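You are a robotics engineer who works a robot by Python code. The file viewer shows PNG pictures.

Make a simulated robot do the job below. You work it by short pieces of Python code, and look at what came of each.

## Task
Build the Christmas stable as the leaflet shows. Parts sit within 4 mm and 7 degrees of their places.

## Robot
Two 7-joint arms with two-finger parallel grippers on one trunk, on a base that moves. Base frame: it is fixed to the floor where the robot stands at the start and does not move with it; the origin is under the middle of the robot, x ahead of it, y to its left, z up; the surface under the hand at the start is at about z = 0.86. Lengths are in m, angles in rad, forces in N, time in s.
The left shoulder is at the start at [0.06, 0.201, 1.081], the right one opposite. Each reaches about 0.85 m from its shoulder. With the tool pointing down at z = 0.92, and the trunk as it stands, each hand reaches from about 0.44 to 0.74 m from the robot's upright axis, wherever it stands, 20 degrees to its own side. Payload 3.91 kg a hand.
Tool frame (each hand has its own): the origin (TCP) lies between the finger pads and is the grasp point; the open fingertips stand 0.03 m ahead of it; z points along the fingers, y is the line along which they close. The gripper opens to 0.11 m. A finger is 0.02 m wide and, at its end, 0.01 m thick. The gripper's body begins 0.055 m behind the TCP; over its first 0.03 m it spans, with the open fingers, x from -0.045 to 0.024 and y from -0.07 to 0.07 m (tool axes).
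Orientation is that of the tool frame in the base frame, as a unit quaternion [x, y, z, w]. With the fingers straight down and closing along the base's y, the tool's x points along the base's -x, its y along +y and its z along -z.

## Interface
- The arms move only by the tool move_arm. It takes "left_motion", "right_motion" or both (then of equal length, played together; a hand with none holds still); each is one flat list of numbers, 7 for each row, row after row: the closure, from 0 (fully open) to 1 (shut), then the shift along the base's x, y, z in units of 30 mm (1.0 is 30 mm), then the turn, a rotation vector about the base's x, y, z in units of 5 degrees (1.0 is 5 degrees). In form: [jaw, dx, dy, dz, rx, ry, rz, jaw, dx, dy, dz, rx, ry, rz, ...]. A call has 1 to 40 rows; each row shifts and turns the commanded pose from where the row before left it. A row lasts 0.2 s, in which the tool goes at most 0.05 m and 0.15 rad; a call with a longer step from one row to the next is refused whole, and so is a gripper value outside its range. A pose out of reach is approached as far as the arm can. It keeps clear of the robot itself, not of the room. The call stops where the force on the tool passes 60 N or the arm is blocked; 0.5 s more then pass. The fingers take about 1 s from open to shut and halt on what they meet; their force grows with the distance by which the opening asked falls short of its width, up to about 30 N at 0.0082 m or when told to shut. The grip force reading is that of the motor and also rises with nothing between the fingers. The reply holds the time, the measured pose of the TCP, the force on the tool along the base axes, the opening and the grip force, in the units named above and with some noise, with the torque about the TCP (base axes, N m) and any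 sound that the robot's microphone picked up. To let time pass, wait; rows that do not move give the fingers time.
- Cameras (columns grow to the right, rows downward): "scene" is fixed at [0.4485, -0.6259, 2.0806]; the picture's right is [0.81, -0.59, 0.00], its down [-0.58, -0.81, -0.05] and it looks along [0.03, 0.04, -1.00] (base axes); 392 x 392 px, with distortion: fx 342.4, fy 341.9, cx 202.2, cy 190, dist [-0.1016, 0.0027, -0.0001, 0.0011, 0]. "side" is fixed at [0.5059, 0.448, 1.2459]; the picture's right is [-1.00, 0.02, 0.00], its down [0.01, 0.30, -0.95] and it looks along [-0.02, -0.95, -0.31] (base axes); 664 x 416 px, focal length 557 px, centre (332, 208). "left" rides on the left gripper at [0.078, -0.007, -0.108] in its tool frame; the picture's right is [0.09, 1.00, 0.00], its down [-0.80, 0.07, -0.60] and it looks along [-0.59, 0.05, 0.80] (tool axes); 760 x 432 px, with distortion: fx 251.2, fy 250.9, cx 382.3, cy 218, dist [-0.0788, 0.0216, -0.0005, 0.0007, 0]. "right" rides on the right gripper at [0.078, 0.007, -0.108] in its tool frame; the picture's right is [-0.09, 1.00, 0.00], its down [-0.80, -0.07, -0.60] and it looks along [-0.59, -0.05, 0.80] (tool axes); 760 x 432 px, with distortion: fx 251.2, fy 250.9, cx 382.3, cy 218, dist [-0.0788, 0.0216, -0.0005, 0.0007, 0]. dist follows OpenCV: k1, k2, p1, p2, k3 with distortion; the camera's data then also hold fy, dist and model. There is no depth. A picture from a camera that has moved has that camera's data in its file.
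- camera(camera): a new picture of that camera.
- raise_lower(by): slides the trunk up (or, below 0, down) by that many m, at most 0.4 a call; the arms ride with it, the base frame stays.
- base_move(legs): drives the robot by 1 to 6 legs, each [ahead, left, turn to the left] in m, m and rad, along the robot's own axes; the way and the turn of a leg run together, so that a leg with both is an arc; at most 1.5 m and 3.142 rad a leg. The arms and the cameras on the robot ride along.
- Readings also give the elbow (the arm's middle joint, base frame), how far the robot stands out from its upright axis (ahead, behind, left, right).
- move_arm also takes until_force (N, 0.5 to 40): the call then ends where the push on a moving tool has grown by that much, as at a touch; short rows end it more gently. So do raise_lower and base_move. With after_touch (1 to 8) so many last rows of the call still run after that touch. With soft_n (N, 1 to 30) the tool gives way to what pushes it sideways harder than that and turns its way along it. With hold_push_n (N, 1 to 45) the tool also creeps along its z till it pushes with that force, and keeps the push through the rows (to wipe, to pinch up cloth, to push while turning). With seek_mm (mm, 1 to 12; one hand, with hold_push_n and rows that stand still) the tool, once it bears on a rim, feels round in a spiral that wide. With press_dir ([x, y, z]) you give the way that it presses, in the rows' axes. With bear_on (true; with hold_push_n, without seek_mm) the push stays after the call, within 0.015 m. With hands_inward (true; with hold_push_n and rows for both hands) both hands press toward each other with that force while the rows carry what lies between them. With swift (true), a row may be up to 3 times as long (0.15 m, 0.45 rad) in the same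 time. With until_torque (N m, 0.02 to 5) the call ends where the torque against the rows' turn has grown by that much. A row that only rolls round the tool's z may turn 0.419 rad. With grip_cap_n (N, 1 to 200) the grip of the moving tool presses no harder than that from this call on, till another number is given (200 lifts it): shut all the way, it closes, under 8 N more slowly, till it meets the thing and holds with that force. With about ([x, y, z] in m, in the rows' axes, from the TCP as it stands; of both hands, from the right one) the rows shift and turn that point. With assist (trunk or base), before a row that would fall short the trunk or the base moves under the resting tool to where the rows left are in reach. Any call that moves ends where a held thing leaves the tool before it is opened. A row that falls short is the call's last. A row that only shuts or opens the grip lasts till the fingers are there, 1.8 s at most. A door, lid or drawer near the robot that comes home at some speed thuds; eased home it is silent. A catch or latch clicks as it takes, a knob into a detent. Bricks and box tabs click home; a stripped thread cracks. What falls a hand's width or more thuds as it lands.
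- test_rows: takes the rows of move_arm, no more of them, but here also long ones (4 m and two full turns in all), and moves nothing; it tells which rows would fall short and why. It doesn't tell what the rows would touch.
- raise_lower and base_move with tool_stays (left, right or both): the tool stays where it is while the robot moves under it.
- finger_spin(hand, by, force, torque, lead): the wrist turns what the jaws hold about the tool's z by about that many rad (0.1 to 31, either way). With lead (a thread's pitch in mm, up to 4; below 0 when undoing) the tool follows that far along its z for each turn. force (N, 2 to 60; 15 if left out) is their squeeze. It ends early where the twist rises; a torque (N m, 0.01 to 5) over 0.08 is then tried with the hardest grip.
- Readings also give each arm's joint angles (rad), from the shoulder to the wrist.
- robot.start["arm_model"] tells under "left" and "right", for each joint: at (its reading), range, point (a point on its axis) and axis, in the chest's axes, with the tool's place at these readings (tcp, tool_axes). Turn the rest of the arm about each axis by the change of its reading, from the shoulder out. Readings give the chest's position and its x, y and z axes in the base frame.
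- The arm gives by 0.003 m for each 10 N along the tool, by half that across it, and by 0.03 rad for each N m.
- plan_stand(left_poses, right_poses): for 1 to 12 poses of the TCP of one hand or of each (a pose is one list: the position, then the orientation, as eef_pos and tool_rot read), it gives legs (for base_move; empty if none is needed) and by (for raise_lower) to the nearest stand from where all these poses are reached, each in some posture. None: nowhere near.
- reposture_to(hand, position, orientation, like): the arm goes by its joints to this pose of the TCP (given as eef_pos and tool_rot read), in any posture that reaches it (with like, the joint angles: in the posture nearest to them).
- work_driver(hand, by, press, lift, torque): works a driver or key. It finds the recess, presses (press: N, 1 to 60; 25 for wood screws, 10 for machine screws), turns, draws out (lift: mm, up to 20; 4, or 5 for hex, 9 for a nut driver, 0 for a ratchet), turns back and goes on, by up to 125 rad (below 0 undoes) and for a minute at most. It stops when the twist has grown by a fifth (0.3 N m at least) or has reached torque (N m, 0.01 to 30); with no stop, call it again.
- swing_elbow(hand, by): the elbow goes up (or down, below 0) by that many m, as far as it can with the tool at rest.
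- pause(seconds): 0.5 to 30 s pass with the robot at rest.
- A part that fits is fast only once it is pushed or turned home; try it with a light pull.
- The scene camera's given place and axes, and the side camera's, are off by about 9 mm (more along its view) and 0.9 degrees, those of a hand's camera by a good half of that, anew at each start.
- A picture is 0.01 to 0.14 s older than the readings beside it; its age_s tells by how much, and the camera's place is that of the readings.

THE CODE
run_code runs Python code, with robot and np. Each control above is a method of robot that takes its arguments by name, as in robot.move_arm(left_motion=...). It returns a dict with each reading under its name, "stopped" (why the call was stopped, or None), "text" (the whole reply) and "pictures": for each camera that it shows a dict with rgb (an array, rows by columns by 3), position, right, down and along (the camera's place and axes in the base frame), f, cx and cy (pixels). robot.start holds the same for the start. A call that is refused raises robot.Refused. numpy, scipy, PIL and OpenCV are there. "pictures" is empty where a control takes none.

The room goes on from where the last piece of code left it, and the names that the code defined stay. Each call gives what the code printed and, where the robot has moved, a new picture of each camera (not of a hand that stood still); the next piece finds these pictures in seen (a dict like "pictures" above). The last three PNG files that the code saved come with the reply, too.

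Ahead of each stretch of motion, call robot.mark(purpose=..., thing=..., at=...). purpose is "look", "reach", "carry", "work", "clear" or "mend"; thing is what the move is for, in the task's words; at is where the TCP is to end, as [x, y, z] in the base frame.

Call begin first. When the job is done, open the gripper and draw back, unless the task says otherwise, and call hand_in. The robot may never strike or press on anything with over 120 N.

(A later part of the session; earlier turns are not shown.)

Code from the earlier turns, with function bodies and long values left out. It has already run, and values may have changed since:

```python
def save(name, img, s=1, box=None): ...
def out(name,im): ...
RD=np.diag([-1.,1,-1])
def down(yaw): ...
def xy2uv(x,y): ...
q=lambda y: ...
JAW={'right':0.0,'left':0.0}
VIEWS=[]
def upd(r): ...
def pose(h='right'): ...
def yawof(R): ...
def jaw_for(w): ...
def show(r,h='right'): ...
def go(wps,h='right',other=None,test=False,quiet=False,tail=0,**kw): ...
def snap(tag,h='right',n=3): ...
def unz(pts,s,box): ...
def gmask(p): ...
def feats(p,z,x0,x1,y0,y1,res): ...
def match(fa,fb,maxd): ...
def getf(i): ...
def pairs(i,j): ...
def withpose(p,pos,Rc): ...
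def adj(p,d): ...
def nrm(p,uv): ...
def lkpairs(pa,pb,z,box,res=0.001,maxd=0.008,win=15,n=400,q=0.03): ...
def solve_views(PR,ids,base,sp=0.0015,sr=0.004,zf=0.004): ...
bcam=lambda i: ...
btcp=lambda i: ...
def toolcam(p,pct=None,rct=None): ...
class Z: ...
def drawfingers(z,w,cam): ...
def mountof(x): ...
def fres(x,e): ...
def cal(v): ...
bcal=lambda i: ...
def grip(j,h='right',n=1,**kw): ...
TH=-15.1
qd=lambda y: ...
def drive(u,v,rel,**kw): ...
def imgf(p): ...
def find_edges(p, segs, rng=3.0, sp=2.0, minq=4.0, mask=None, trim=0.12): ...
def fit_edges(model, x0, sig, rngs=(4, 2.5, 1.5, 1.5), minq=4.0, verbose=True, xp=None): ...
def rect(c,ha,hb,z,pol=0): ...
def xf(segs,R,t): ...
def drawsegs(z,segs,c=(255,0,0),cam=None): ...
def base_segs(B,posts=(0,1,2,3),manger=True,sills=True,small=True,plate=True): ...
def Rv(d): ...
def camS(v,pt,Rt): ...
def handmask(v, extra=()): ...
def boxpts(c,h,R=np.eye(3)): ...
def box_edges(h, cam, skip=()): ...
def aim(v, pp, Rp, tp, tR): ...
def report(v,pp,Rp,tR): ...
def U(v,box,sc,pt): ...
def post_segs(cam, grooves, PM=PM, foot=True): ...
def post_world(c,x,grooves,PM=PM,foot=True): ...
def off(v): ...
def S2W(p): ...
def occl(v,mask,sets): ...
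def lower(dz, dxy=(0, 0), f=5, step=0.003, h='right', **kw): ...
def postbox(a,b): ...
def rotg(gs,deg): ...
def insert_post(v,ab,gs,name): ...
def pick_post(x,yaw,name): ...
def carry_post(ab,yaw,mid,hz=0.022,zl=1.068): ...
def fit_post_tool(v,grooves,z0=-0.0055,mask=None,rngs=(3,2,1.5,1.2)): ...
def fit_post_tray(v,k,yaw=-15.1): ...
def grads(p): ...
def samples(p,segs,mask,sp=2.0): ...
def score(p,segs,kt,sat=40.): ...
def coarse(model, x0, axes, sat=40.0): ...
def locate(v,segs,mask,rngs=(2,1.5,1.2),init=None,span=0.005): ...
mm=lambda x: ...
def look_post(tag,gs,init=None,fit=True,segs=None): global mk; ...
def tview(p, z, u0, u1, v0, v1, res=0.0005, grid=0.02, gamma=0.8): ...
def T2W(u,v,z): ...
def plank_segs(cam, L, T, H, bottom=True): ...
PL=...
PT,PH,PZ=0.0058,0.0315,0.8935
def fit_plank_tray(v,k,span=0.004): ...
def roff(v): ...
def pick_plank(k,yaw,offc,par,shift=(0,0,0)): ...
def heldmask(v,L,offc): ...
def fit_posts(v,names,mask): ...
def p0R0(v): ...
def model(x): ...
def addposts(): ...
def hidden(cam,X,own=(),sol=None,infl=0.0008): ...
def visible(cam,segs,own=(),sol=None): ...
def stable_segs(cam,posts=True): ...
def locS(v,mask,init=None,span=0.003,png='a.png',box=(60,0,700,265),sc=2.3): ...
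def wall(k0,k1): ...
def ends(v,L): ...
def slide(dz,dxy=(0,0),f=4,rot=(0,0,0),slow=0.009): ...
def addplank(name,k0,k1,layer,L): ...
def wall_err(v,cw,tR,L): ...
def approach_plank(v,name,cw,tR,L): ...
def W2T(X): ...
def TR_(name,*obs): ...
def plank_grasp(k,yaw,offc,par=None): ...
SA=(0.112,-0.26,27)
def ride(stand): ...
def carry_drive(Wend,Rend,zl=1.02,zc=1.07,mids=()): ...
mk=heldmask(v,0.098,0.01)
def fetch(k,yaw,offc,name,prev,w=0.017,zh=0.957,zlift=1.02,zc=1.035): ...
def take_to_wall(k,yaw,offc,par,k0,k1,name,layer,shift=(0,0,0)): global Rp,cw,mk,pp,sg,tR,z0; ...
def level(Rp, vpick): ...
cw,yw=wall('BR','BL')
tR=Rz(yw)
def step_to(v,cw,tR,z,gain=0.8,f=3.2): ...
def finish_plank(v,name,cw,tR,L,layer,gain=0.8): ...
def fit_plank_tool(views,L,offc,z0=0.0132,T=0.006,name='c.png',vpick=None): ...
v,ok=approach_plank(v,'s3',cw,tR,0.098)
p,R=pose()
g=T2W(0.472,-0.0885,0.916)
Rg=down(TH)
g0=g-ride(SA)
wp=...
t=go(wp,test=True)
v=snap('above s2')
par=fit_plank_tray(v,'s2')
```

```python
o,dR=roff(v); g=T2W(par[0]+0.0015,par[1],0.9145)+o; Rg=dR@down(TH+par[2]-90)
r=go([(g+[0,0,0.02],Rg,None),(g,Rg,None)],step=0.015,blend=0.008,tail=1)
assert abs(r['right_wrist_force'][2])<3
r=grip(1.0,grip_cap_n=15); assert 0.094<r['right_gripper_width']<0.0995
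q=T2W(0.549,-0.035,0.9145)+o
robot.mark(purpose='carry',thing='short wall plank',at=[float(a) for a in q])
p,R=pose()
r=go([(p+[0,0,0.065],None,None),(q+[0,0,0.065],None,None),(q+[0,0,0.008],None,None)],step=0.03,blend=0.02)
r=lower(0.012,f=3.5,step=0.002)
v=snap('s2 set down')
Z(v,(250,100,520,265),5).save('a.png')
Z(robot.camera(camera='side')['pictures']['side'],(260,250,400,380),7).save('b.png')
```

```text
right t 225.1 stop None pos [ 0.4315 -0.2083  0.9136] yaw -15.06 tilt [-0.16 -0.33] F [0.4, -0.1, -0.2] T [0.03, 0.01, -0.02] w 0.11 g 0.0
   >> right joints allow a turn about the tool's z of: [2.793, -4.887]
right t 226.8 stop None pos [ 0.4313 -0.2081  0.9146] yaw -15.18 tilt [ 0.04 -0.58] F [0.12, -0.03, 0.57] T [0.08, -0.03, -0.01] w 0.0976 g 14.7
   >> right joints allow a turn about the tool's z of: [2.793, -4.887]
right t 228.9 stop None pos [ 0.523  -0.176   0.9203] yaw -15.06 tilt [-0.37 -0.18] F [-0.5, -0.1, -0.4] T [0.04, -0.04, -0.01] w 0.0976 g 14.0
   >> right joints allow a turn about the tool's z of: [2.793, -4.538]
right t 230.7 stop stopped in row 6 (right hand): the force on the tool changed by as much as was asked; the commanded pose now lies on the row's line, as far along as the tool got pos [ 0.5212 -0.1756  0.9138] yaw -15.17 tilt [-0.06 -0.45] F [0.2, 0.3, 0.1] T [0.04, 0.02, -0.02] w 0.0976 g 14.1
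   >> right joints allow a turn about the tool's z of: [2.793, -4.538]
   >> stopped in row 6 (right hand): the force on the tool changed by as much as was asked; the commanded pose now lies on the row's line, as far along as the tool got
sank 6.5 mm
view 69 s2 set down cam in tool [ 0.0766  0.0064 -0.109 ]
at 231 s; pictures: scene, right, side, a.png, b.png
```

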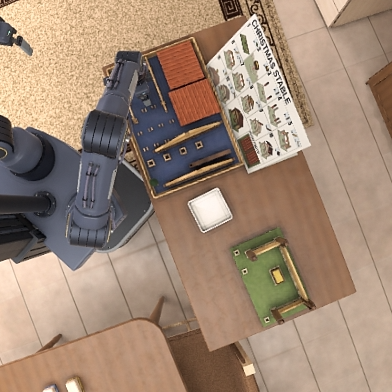

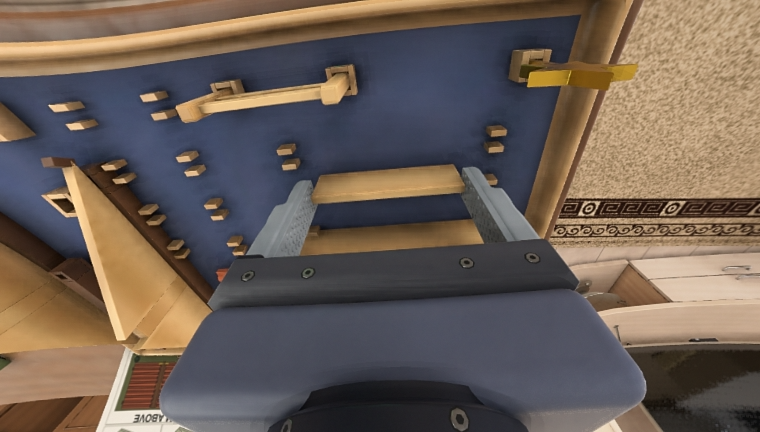

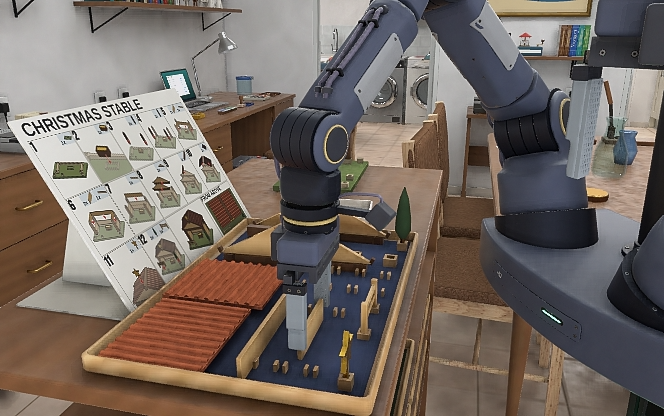

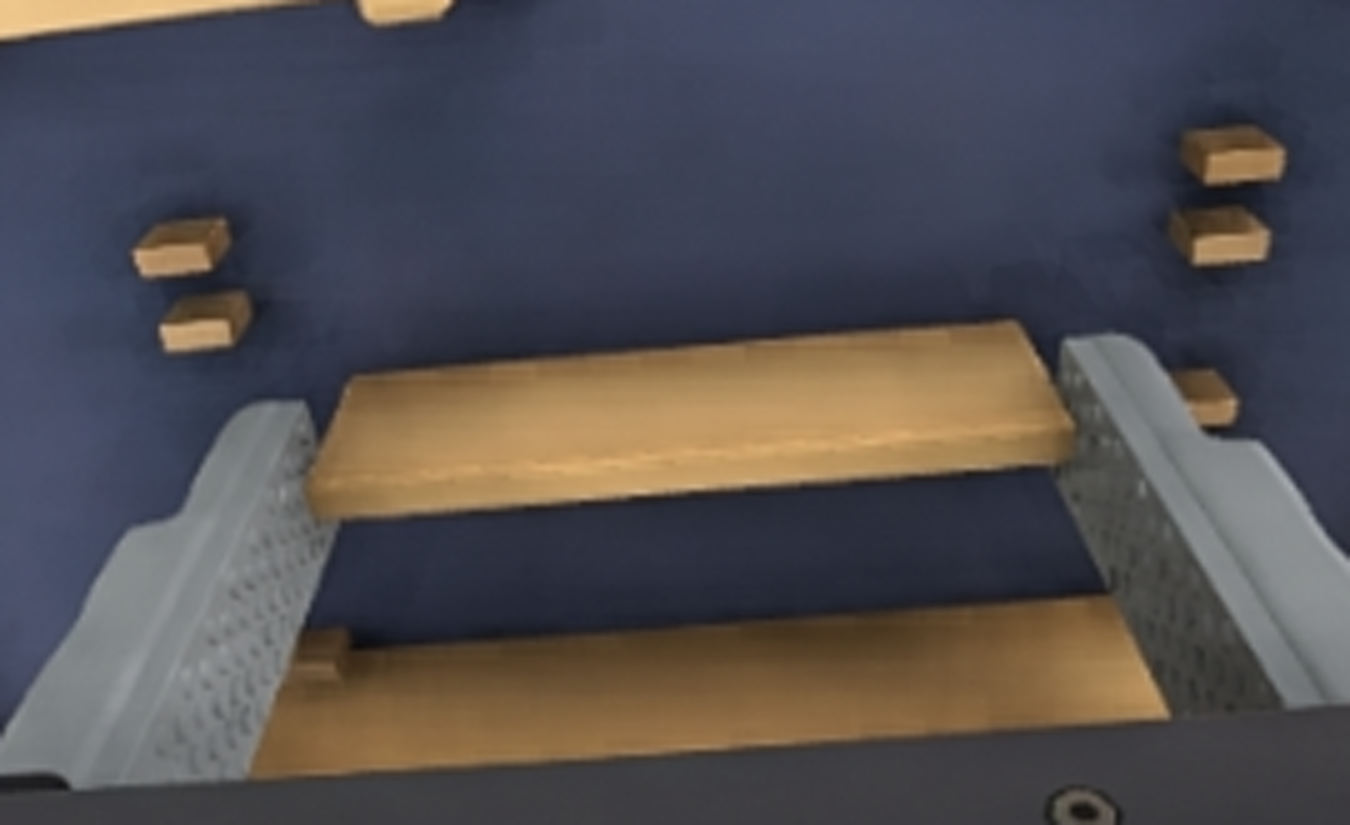

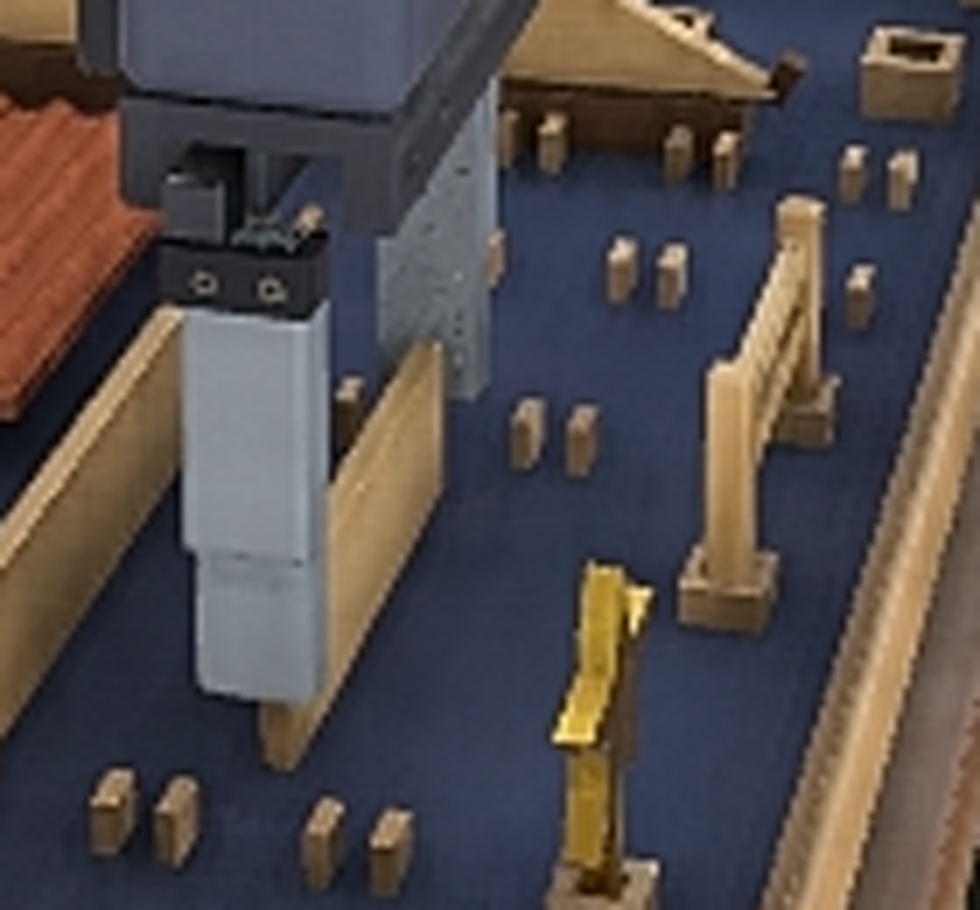

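```python
import inspect
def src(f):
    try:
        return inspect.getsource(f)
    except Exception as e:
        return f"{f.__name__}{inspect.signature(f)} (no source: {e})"
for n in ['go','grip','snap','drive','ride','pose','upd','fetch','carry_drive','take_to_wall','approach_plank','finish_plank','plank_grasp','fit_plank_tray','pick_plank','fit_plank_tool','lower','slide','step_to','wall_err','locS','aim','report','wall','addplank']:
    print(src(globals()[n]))
```

```text
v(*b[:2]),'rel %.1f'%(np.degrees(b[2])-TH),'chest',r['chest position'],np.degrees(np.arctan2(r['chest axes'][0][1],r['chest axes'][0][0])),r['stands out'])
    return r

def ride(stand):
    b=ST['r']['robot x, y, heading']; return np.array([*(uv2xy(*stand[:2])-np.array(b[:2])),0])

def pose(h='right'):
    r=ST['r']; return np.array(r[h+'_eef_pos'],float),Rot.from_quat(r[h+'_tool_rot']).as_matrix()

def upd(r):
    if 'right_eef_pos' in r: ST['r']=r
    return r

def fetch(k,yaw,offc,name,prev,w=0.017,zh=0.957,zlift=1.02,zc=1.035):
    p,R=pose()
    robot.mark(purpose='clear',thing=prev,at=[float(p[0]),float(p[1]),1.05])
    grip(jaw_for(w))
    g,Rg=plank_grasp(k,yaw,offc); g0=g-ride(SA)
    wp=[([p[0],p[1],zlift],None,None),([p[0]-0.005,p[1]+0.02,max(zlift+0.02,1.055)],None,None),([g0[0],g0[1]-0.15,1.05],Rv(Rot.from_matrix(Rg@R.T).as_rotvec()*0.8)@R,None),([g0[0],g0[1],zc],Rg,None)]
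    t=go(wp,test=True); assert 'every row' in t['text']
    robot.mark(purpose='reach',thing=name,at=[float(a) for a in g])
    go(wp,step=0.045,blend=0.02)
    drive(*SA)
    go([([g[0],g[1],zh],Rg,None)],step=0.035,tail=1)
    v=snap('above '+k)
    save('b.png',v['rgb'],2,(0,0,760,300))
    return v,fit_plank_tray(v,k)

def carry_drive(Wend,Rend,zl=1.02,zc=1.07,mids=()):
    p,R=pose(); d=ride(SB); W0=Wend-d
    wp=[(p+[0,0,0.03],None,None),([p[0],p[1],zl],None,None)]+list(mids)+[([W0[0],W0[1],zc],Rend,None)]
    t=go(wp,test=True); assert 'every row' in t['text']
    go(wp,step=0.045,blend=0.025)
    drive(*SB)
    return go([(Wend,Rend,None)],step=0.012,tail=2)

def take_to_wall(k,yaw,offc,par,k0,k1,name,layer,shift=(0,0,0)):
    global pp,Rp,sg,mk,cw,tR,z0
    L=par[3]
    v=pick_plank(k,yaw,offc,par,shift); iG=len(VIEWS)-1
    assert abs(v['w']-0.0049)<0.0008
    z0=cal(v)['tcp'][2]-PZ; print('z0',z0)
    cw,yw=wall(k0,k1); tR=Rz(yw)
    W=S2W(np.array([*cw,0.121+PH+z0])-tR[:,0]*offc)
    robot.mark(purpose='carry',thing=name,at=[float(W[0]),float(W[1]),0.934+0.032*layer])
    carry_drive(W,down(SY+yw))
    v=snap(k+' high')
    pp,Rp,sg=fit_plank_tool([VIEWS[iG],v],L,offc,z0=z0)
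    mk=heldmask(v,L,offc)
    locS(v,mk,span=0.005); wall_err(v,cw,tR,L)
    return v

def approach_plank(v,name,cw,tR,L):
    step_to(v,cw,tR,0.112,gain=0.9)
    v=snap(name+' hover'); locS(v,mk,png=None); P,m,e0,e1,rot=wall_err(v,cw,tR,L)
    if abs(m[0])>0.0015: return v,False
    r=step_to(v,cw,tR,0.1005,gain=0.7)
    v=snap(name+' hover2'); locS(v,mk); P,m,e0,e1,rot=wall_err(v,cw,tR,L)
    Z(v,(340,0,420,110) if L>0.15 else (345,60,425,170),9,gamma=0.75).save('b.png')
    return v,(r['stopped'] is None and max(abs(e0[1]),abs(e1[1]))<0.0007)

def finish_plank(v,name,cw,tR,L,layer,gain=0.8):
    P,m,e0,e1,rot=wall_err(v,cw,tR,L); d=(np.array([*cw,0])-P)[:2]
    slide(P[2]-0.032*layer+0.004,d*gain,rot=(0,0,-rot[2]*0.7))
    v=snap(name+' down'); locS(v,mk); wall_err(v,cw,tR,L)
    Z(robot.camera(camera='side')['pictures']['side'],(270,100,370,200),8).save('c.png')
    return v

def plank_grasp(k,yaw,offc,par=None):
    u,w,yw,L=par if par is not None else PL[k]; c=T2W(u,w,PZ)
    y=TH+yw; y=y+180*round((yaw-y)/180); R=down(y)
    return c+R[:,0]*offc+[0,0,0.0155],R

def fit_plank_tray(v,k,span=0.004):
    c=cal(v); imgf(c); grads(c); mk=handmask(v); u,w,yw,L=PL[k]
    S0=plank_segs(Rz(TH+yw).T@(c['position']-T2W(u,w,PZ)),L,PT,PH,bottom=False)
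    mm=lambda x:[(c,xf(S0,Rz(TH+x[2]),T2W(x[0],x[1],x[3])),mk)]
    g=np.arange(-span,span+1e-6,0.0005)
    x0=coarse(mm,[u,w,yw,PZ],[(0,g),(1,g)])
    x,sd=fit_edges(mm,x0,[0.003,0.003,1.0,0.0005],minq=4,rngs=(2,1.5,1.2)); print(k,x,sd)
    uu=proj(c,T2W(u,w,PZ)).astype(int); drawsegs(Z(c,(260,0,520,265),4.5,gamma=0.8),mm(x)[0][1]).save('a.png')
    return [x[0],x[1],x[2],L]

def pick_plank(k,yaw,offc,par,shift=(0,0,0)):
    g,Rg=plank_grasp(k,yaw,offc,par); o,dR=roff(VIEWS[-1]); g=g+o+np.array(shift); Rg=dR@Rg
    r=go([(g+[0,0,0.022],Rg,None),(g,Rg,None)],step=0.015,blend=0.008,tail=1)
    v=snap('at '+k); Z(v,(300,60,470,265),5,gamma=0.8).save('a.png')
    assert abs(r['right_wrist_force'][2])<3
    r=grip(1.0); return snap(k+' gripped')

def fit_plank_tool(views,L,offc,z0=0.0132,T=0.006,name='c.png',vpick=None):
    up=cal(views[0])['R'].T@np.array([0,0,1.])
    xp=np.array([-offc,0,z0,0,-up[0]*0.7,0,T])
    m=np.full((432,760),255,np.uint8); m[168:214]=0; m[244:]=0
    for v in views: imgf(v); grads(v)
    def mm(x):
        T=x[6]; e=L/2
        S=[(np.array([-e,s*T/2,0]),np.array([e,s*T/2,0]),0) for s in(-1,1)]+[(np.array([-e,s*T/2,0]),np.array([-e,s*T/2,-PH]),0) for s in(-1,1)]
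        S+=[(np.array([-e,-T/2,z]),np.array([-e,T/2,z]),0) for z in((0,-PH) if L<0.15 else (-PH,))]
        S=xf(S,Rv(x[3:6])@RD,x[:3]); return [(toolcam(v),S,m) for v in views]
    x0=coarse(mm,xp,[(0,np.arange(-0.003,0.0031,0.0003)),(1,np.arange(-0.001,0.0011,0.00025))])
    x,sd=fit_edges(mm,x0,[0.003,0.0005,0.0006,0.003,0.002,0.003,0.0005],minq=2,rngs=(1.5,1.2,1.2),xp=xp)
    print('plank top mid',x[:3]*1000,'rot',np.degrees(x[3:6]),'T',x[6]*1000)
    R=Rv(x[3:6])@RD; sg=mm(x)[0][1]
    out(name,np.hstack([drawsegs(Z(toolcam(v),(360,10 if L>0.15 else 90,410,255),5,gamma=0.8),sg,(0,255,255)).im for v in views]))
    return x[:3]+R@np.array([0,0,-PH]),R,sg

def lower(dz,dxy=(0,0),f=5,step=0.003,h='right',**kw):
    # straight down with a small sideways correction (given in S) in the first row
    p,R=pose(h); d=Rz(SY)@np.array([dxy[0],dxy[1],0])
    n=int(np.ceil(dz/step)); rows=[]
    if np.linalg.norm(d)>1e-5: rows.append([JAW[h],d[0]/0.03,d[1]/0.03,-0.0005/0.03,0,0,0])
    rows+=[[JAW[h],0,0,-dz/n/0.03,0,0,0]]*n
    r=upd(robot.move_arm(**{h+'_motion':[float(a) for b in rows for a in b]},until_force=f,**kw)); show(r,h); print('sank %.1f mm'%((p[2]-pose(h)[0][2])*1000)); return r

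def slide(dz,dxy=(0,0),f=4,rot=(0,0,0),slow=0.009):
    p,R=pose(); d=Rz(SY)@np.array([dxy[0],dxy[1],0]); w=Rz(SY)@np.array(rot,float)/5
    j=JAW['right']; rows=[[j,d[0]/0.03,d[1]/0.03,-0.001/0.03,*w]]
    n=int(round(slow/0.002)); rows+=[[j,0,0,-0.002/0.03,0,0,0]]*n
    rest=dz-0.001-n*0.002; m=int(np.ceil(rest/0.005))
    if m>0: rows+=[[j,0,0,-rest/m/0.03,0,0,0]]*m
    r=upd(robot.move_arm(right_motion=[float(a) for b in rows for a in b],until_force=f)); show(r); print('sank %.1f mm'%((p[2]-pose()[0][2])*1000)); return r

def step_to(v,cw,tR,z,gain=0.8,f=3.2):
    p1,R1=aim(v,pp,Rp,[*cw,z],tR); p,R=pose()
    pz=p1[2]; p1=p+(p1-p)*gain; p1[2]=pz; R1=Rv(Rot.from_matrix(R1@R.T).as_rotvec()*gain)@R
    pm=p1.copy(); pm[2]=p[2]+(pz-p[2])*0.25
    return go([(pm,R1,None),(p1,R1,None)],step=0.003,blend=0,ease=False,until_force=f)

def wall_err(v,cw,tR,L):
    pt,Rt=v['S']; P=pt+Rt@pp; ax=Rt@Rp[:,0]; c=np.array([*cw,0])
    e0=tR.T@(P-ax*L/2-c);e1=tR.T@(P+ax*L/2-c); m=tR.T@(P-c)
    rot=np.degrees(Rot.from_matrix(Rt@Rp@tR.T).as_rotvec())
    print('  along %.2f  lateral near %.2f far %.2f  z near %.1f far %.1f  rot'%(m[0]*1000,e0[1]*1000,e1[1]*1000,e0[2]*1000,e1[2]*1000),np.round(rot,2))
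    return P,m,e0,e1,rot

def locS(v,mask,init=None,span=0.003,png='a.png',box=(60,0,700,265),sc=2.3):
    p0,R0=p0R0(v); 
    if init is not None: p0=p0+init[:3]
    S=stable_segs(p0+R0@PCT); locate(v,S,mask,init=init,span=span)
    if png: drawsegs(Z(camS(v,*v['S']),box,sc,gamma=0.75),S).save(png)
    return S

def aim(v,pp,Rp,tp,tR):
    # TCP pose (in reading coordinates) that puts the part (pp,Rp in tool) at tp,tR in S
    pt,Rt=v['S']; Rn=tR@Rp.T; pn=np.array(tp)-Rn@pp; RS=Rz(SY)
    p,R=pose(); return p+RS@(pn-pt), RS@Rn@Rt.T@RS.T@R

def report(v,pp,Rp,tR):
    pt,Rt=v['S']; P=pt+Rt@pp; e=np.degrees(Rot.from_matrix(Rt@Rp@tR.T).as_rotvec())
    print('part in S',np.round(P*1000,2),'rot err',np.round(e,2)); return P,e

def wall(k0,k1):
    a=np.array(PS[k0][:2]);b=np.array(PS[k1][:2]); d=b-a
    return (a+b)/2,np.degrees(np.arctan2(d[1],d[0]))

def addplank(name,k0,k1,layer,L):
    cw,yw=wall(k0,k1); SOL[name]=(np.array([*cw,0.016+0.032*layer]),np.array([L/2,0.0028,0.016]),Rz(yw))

at 231 s; pictures: none, as the robot has not moved
```

```python
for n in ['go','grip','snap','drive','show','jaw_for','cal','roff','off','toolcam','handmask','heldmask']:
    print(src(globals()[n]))
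print(pose(),JAW,PL,PZ,PH,PT)
v=VIEWS[-1]; print(v.keys())
for c in ['scene','side','right']:
    pic=robot.camera(camera=c)['pictures'][c]
    save(c+'.png',pic['rgb'],2 if c!='scene' else 2.5)
```

```text
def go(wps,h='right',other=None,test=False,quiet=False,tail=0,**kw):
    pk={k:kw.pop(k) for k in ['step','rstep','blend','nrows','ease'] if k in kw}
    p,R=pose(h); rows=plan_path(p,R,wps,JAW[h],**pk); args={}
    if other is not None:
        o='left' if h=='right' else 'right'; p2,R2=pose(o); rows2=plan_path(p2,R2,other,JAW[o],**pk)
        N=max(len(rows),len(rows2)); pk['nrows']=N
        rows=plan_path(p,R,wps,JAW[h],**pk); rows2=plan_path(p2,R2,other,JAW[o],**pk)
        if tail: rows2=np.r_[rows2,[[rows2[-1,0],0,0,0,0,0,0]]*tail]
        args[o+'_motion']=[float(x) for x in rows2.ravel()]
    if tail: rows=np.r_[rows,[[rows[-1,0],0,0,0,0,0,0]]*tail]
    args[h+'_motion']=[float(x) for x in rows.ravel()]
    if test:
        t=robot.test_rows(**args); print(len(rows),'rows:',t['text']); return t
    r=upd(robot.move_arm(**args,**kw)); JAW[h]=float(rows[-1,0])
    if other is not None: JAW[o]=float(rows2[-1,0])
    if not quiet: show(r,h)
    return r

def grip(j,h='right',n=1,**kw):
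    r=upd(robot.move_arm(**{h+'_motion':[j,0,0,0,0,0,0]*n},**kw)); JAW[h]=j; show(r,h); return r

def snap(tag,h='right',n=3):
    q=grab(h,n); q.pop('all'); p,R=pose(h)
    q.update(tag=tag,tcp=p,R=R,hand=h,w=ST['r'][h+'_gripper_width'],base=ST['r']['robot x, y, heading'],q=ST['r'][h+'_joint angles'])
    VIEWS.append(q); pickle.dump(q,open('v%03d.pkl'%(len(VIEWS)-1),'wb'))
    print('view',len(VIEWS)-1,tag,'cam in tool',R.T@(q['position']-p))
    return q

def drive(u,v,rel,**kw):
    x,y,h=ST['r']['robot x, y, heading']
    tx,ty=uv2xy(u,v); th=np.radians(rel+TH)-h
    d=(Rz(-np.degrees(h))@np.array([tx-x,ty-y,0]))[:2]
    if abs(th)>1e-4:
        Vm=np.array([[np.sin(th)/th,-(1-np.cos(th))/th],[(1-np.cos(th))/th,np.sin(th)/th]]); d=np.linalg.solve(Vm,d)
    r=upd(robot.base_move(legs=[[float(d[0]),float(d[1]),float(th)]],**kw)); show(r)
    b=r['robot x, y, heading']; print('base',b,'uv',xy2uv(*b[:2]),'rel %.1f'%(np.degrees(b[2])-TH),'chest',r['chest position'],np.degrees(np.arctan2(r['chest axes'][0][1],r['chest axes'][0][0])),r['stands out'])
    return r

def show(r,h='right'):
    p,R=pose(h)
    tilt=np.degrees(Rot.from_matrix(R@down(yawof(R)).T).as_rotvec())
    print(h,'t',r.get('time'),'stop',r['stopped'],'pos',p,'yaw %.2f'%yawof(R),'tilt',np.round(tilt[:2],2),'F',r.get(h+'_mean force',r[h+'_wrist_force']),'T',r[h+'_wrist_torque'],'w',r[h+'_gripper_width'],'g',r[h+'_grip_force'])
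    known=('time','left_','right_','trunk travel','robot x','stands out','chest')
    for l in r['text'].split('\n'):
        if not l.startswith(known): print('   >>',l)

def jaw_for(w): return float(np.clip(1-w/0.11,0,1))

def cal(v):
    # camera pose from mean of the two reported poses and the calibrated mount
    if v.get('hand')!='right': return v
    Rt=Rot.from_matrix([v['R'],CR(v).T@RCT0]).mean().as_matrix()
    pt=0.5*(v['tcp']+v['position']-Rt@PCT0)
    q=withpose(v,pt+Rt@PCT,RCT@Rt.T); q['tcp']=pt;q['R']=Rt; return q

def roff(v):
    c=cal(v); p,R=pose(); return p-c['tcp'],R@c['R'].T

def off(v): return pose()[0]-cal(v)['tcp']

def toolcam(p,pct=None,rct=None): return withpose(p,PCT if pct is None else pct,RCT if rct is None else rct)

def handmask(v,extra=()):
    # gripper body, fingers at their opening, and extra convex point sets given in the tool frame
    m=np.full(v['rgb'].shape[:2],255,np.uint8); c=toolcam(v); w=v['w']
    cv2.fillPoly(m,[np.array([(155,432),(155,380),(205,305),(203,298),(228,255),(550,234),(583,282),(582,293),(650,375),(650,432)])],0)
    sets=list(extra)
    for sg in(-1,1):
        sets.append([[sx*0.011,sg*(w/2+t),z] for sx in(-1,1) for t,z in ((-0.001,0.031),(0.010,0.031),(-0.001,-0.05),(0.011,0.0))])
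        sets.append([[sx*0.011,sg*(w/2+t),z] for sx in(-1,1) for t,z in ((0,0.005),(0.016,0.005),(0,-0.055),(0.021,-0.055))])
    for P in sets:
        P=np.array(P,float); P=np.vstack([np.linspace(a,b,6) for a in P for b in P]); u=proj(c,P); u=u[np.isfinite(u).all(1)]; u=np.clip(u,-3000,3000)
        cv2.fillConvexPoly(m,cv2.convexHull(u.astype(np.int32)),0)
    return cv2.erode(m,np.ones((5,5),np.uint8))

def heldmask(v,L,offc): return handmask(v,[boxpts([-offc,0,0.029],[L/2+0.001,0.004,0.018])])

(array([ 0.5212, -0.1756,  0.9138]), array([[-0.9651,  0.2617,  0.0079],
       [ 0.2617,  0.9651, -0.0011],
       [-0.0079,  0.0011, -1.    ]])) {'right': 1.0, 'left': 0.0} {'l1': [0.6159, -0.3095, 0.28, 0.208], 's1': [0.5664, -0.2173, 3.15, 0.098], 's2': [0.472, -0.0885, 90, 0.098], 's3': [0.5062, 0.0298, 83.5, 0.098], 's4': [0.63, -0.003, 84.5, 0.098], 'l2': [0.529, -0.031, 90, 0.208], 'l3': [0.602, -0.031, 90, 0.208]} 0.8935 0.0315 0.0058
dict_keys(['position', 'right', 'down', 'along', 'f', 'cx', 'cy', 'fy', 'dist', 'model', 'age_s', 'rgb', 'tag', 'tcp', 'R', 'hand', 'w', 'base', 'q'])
at 231 s; pictures: scene.png, side.png, right.png
```

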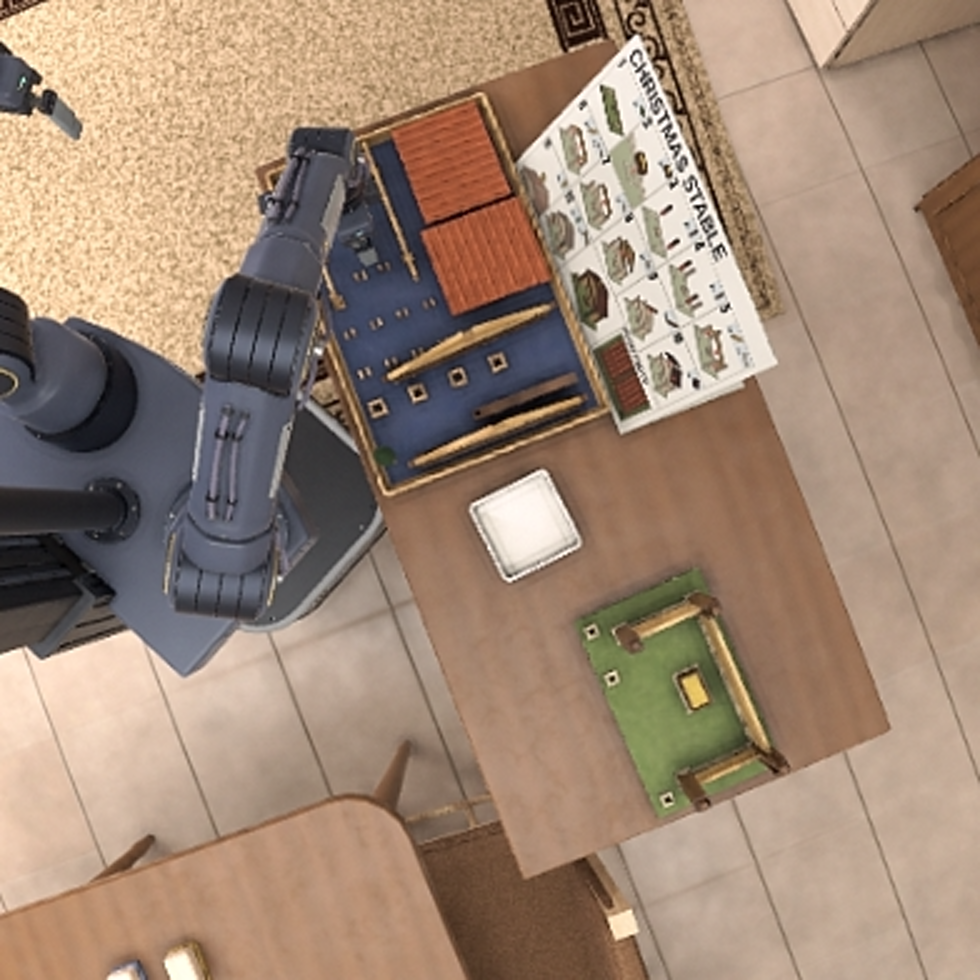

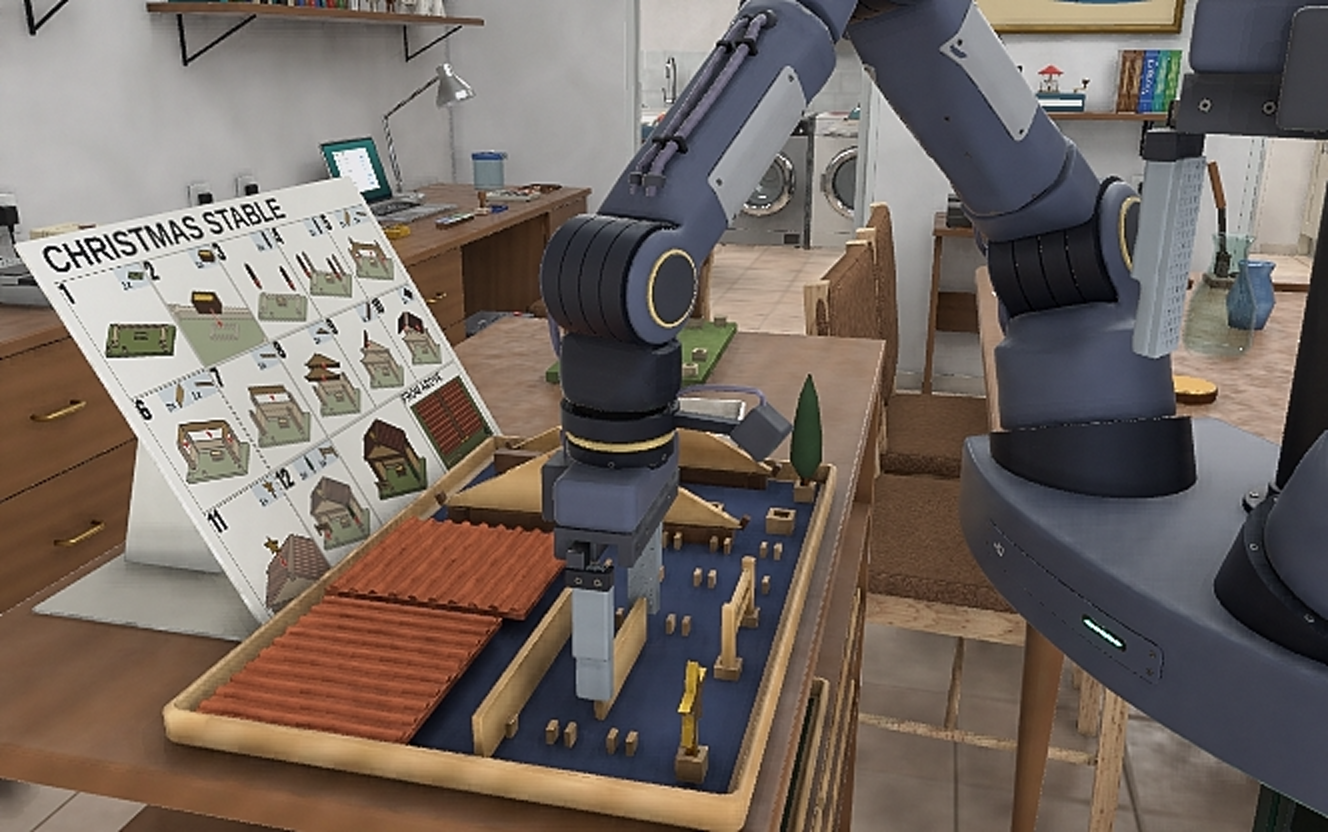

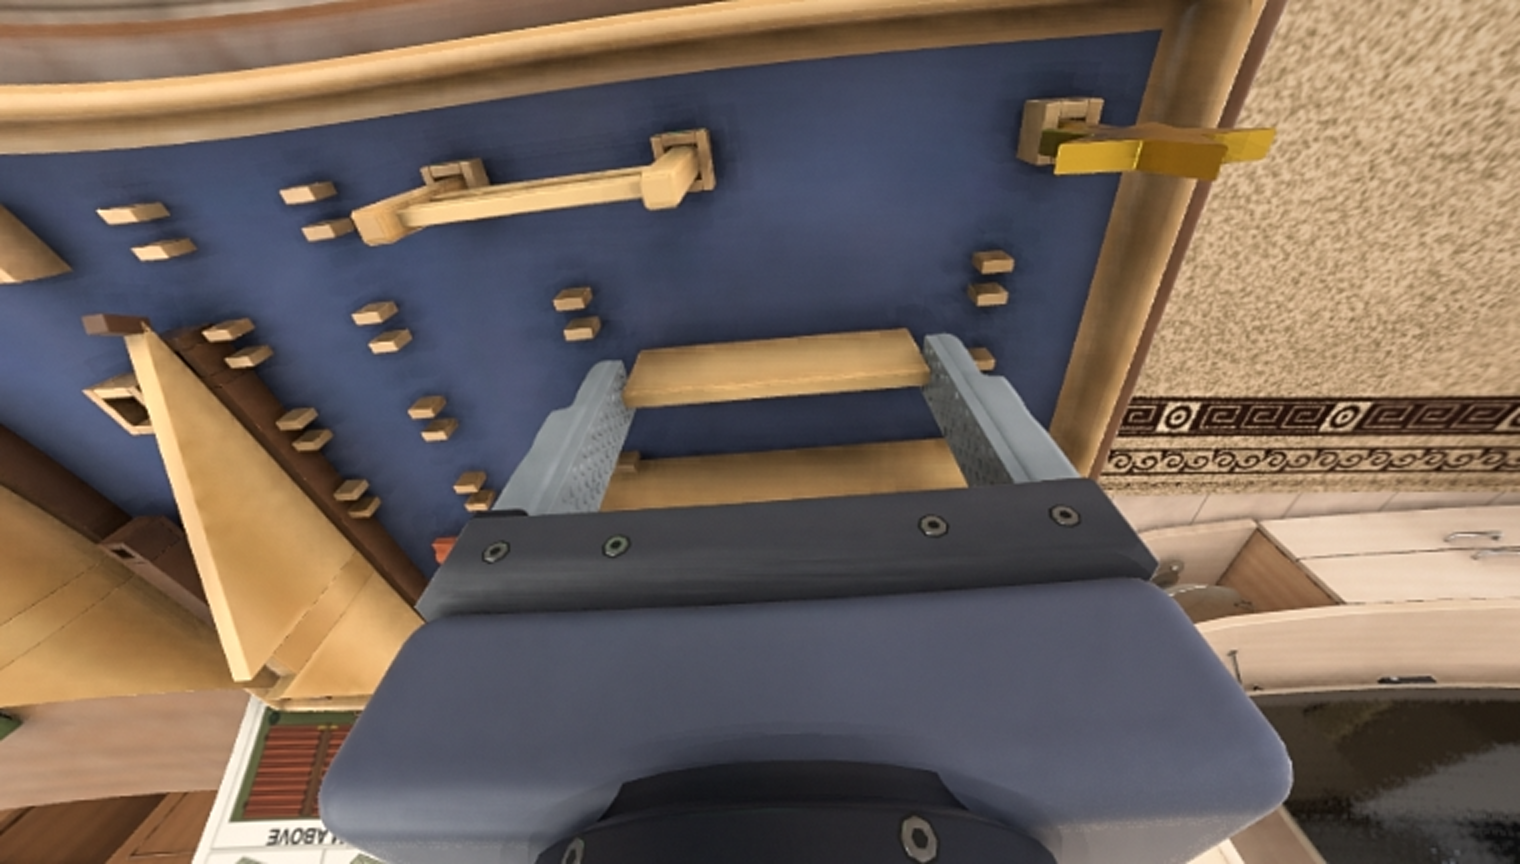

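```python
p,R=pose()
PL['s2']=[0.5475,-0.035,90,0.098]
g,Rg=plank_grasp('s2',75,0.010)
print(g,yawof(Rg))
robot.mark(purpose='reach',thing='short wall plank',at=[float(a) for a in g])
grip(0.0,grip_cap_n=200)
wp=[([p[0],p[1],0.945],None,None),([p[0],p[1],0.962],down(5),jaw_for(0.09)),([g[0],g[1],0.962],down(50),jaw_for(0.04)),([g[0],g[1],0.957],Rg,jaw_for(0.017))]
t=go(wp,test=True); assert 'every row' in t['text']
go(wp,step=0.02,blend=0.008,tail=2)
v=snap('above s2')
save('b.png',v['rgb'],2,(0,0,760,300))
par=fit_plank_tray(v,'s2')
```

```text
[ 0.5169 -0.1861  0.909 ] 74.9
right t 231.4 stop None pos [ 0.5214 -0.1758  0.9137] yaw -15.06 tilt [-0.05 -0.34] F [0.15, -0.14, 0.31] T [0.02, -0.01, 0.0] w 0.1102 g 0.0
   >> right joints allow a turn about the tool's z of: [2.793, -4.538]
16 rows: every row is in reach
right t 236.2 stop None pos [ 0.5188 -0.1855  0.9581] yaw 75.30 tilt [ 0.03 -0.41] F [-0.09, -0.12, 0.15] T [-0.02, 0.0, -0.01] w 0.0171 g 0.0
   >> right joints allow a turn about the tool's z of: [4.363, -2.967]
view 70 above s2 cam in tool [ 0.0803  0.0084 -0.1085]
n 106 med 0.39 in 0.98
s2 [ 0.5497 -0.0345 90.1052  0.8935] [0.0001 0.0002 0.0936 0.0004]
at 236 s; pictures: scene, right, side, b.png, a.png
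```

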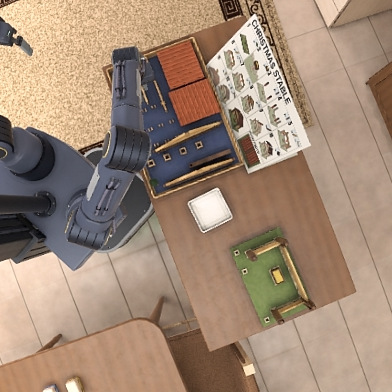

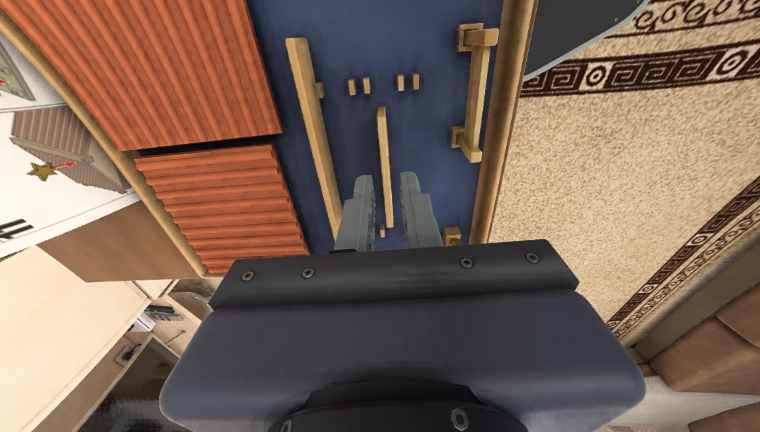

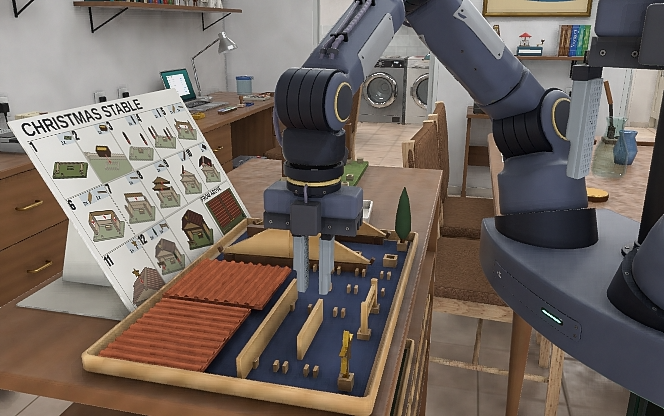

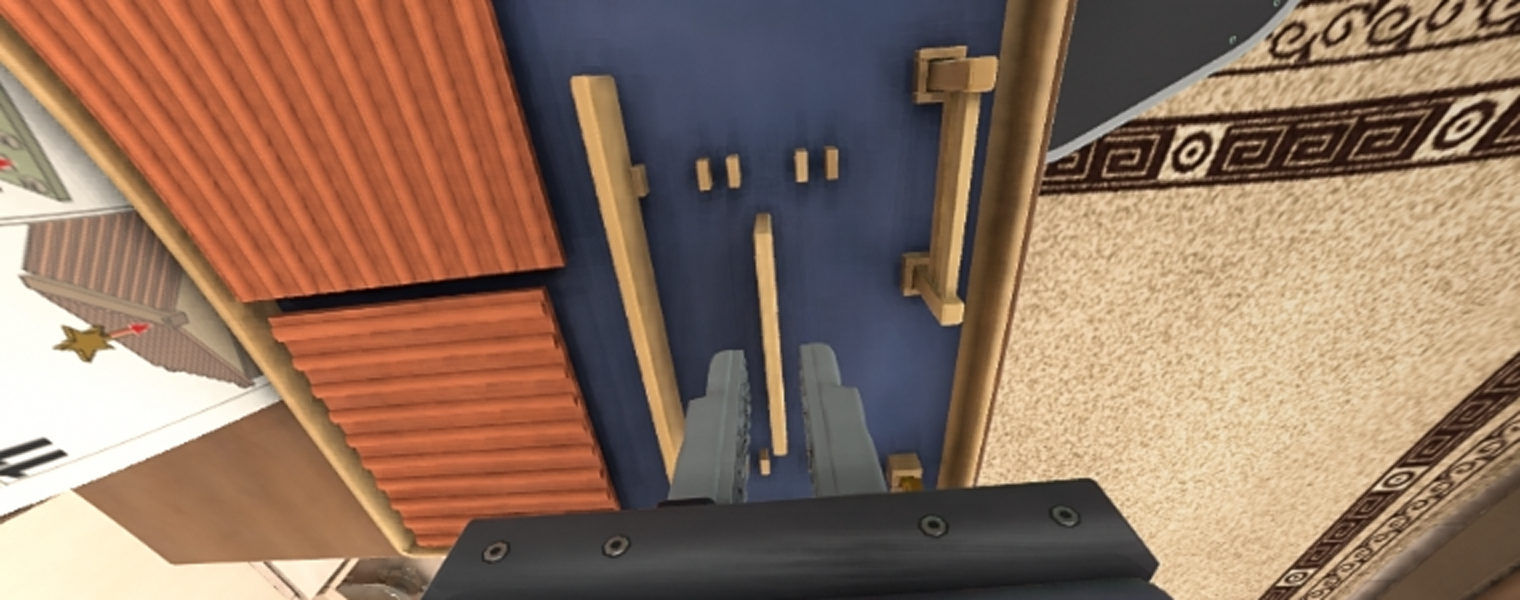

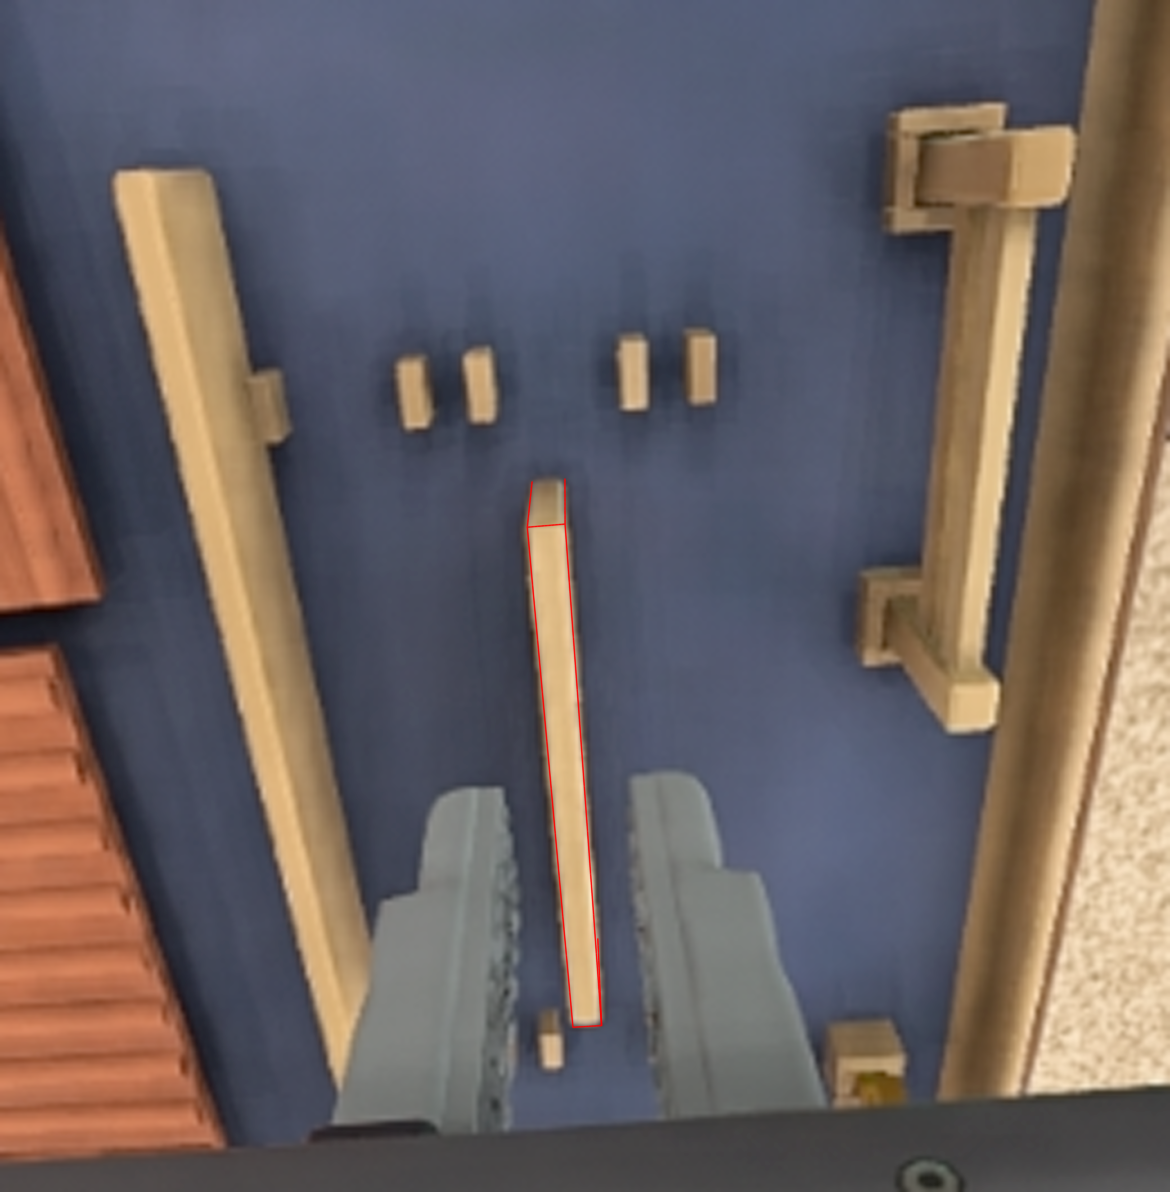

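```python
v=take_to_wall('s2',75,0.010,par,'FR','BR','short wall plank',1)
```

```text
right t 237.9 stop None pos [ 0.5197 -0.1863  0.9085] yaw 74.79 tilt [-0.14  0.18] F [0.2, -0.3, -0.8] T [-0.01, -0.01, -0.01] w 0.0171 g 0.1
   >> right joints allow a turn about the tool's z of: [4.363, -2.967]
view 71 at s2 cam in tool [ 0.0783  0.0074 -0.1089]
right t 238.7 stop None pos [ 0.5194 -0.1862  0.9085] yaw 74.79 tilt [-0.05  0.25] F [-0.06, -0.04, 0.07] T [0.01, 0.0, 0.02] w 0.0049 g 29.9
   >> right joints allow a turn about the tool's z of: [4.363, -2.967]
view 72 s2 gripped cam in tool [ 0.0783  0.0074 -0.1091]
z0 0.015583036038869902
21 rows: every row is in reach
right t 243.0 stop None pos [ 0.5571 -0.8038  1.0704] yaw -12.52 tilt [0.24 0.09] F [-0.2, -0.2, -0.9] T [-0.01, 0.0, -0.01] w 0.0049 g 30.1
   >> right joints allow a turn about the tool's z of: [3.665, -2.793]
right t 245.3 stop None pos [ 0.4808 -1.0813  1.0687] yaw -12.40 tilt [0.24 0.09] F [0.1, 0.2, 0.5] T [0.0, 0.01, 0.01] w 0.0049 g 30.6
base [-0.0369, -0.5614, 0.209] uv [ 0.1106 -0.5516] rel 27.1 chest [-0.0351, -0.5656, 1.0817] 12.104360861647399 [0.45, 0.287, 0.419, 0.673]
right t 247.4 stop None pos [ 0.48   -1.0819  1.0558] yaw -12.40 tilt [0.24 0.09] F [-0.3, -0.14, -0.07] T [0.0, -0.01, -0.01] w 0.0049 g 30.3
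   >> right joints allow a turn about the tool's z of: [3.665, -2.793]
view 73 s2 high cam in tool [ 0.0781  0.0066 -0.1071]
n 114 med 0.11 in 0.96
plank top mid [-9.7425  0.205  15.6032] rot [ 0.0447 -0.0622  0.0202] T 6.124583158941708
n 738 med 0.24 in 0.91
tool in S [  -9.5724 -110.6476  169.3447] yaw 0.31 tilt [ 0.4757 -0.0414] corr [-0.9 -0.7 -0.3] [ 0.33 -0.14 -0.1 ] sd [0.08 0.1  0.13]
  along 0.30  lateral near -0.09 far 0.09  z near 122.2 far 122.3  rot [ 0.43 -0.1   0.11]
at 247 s; pictures: scene, right, left, side, c.png, a.png
```

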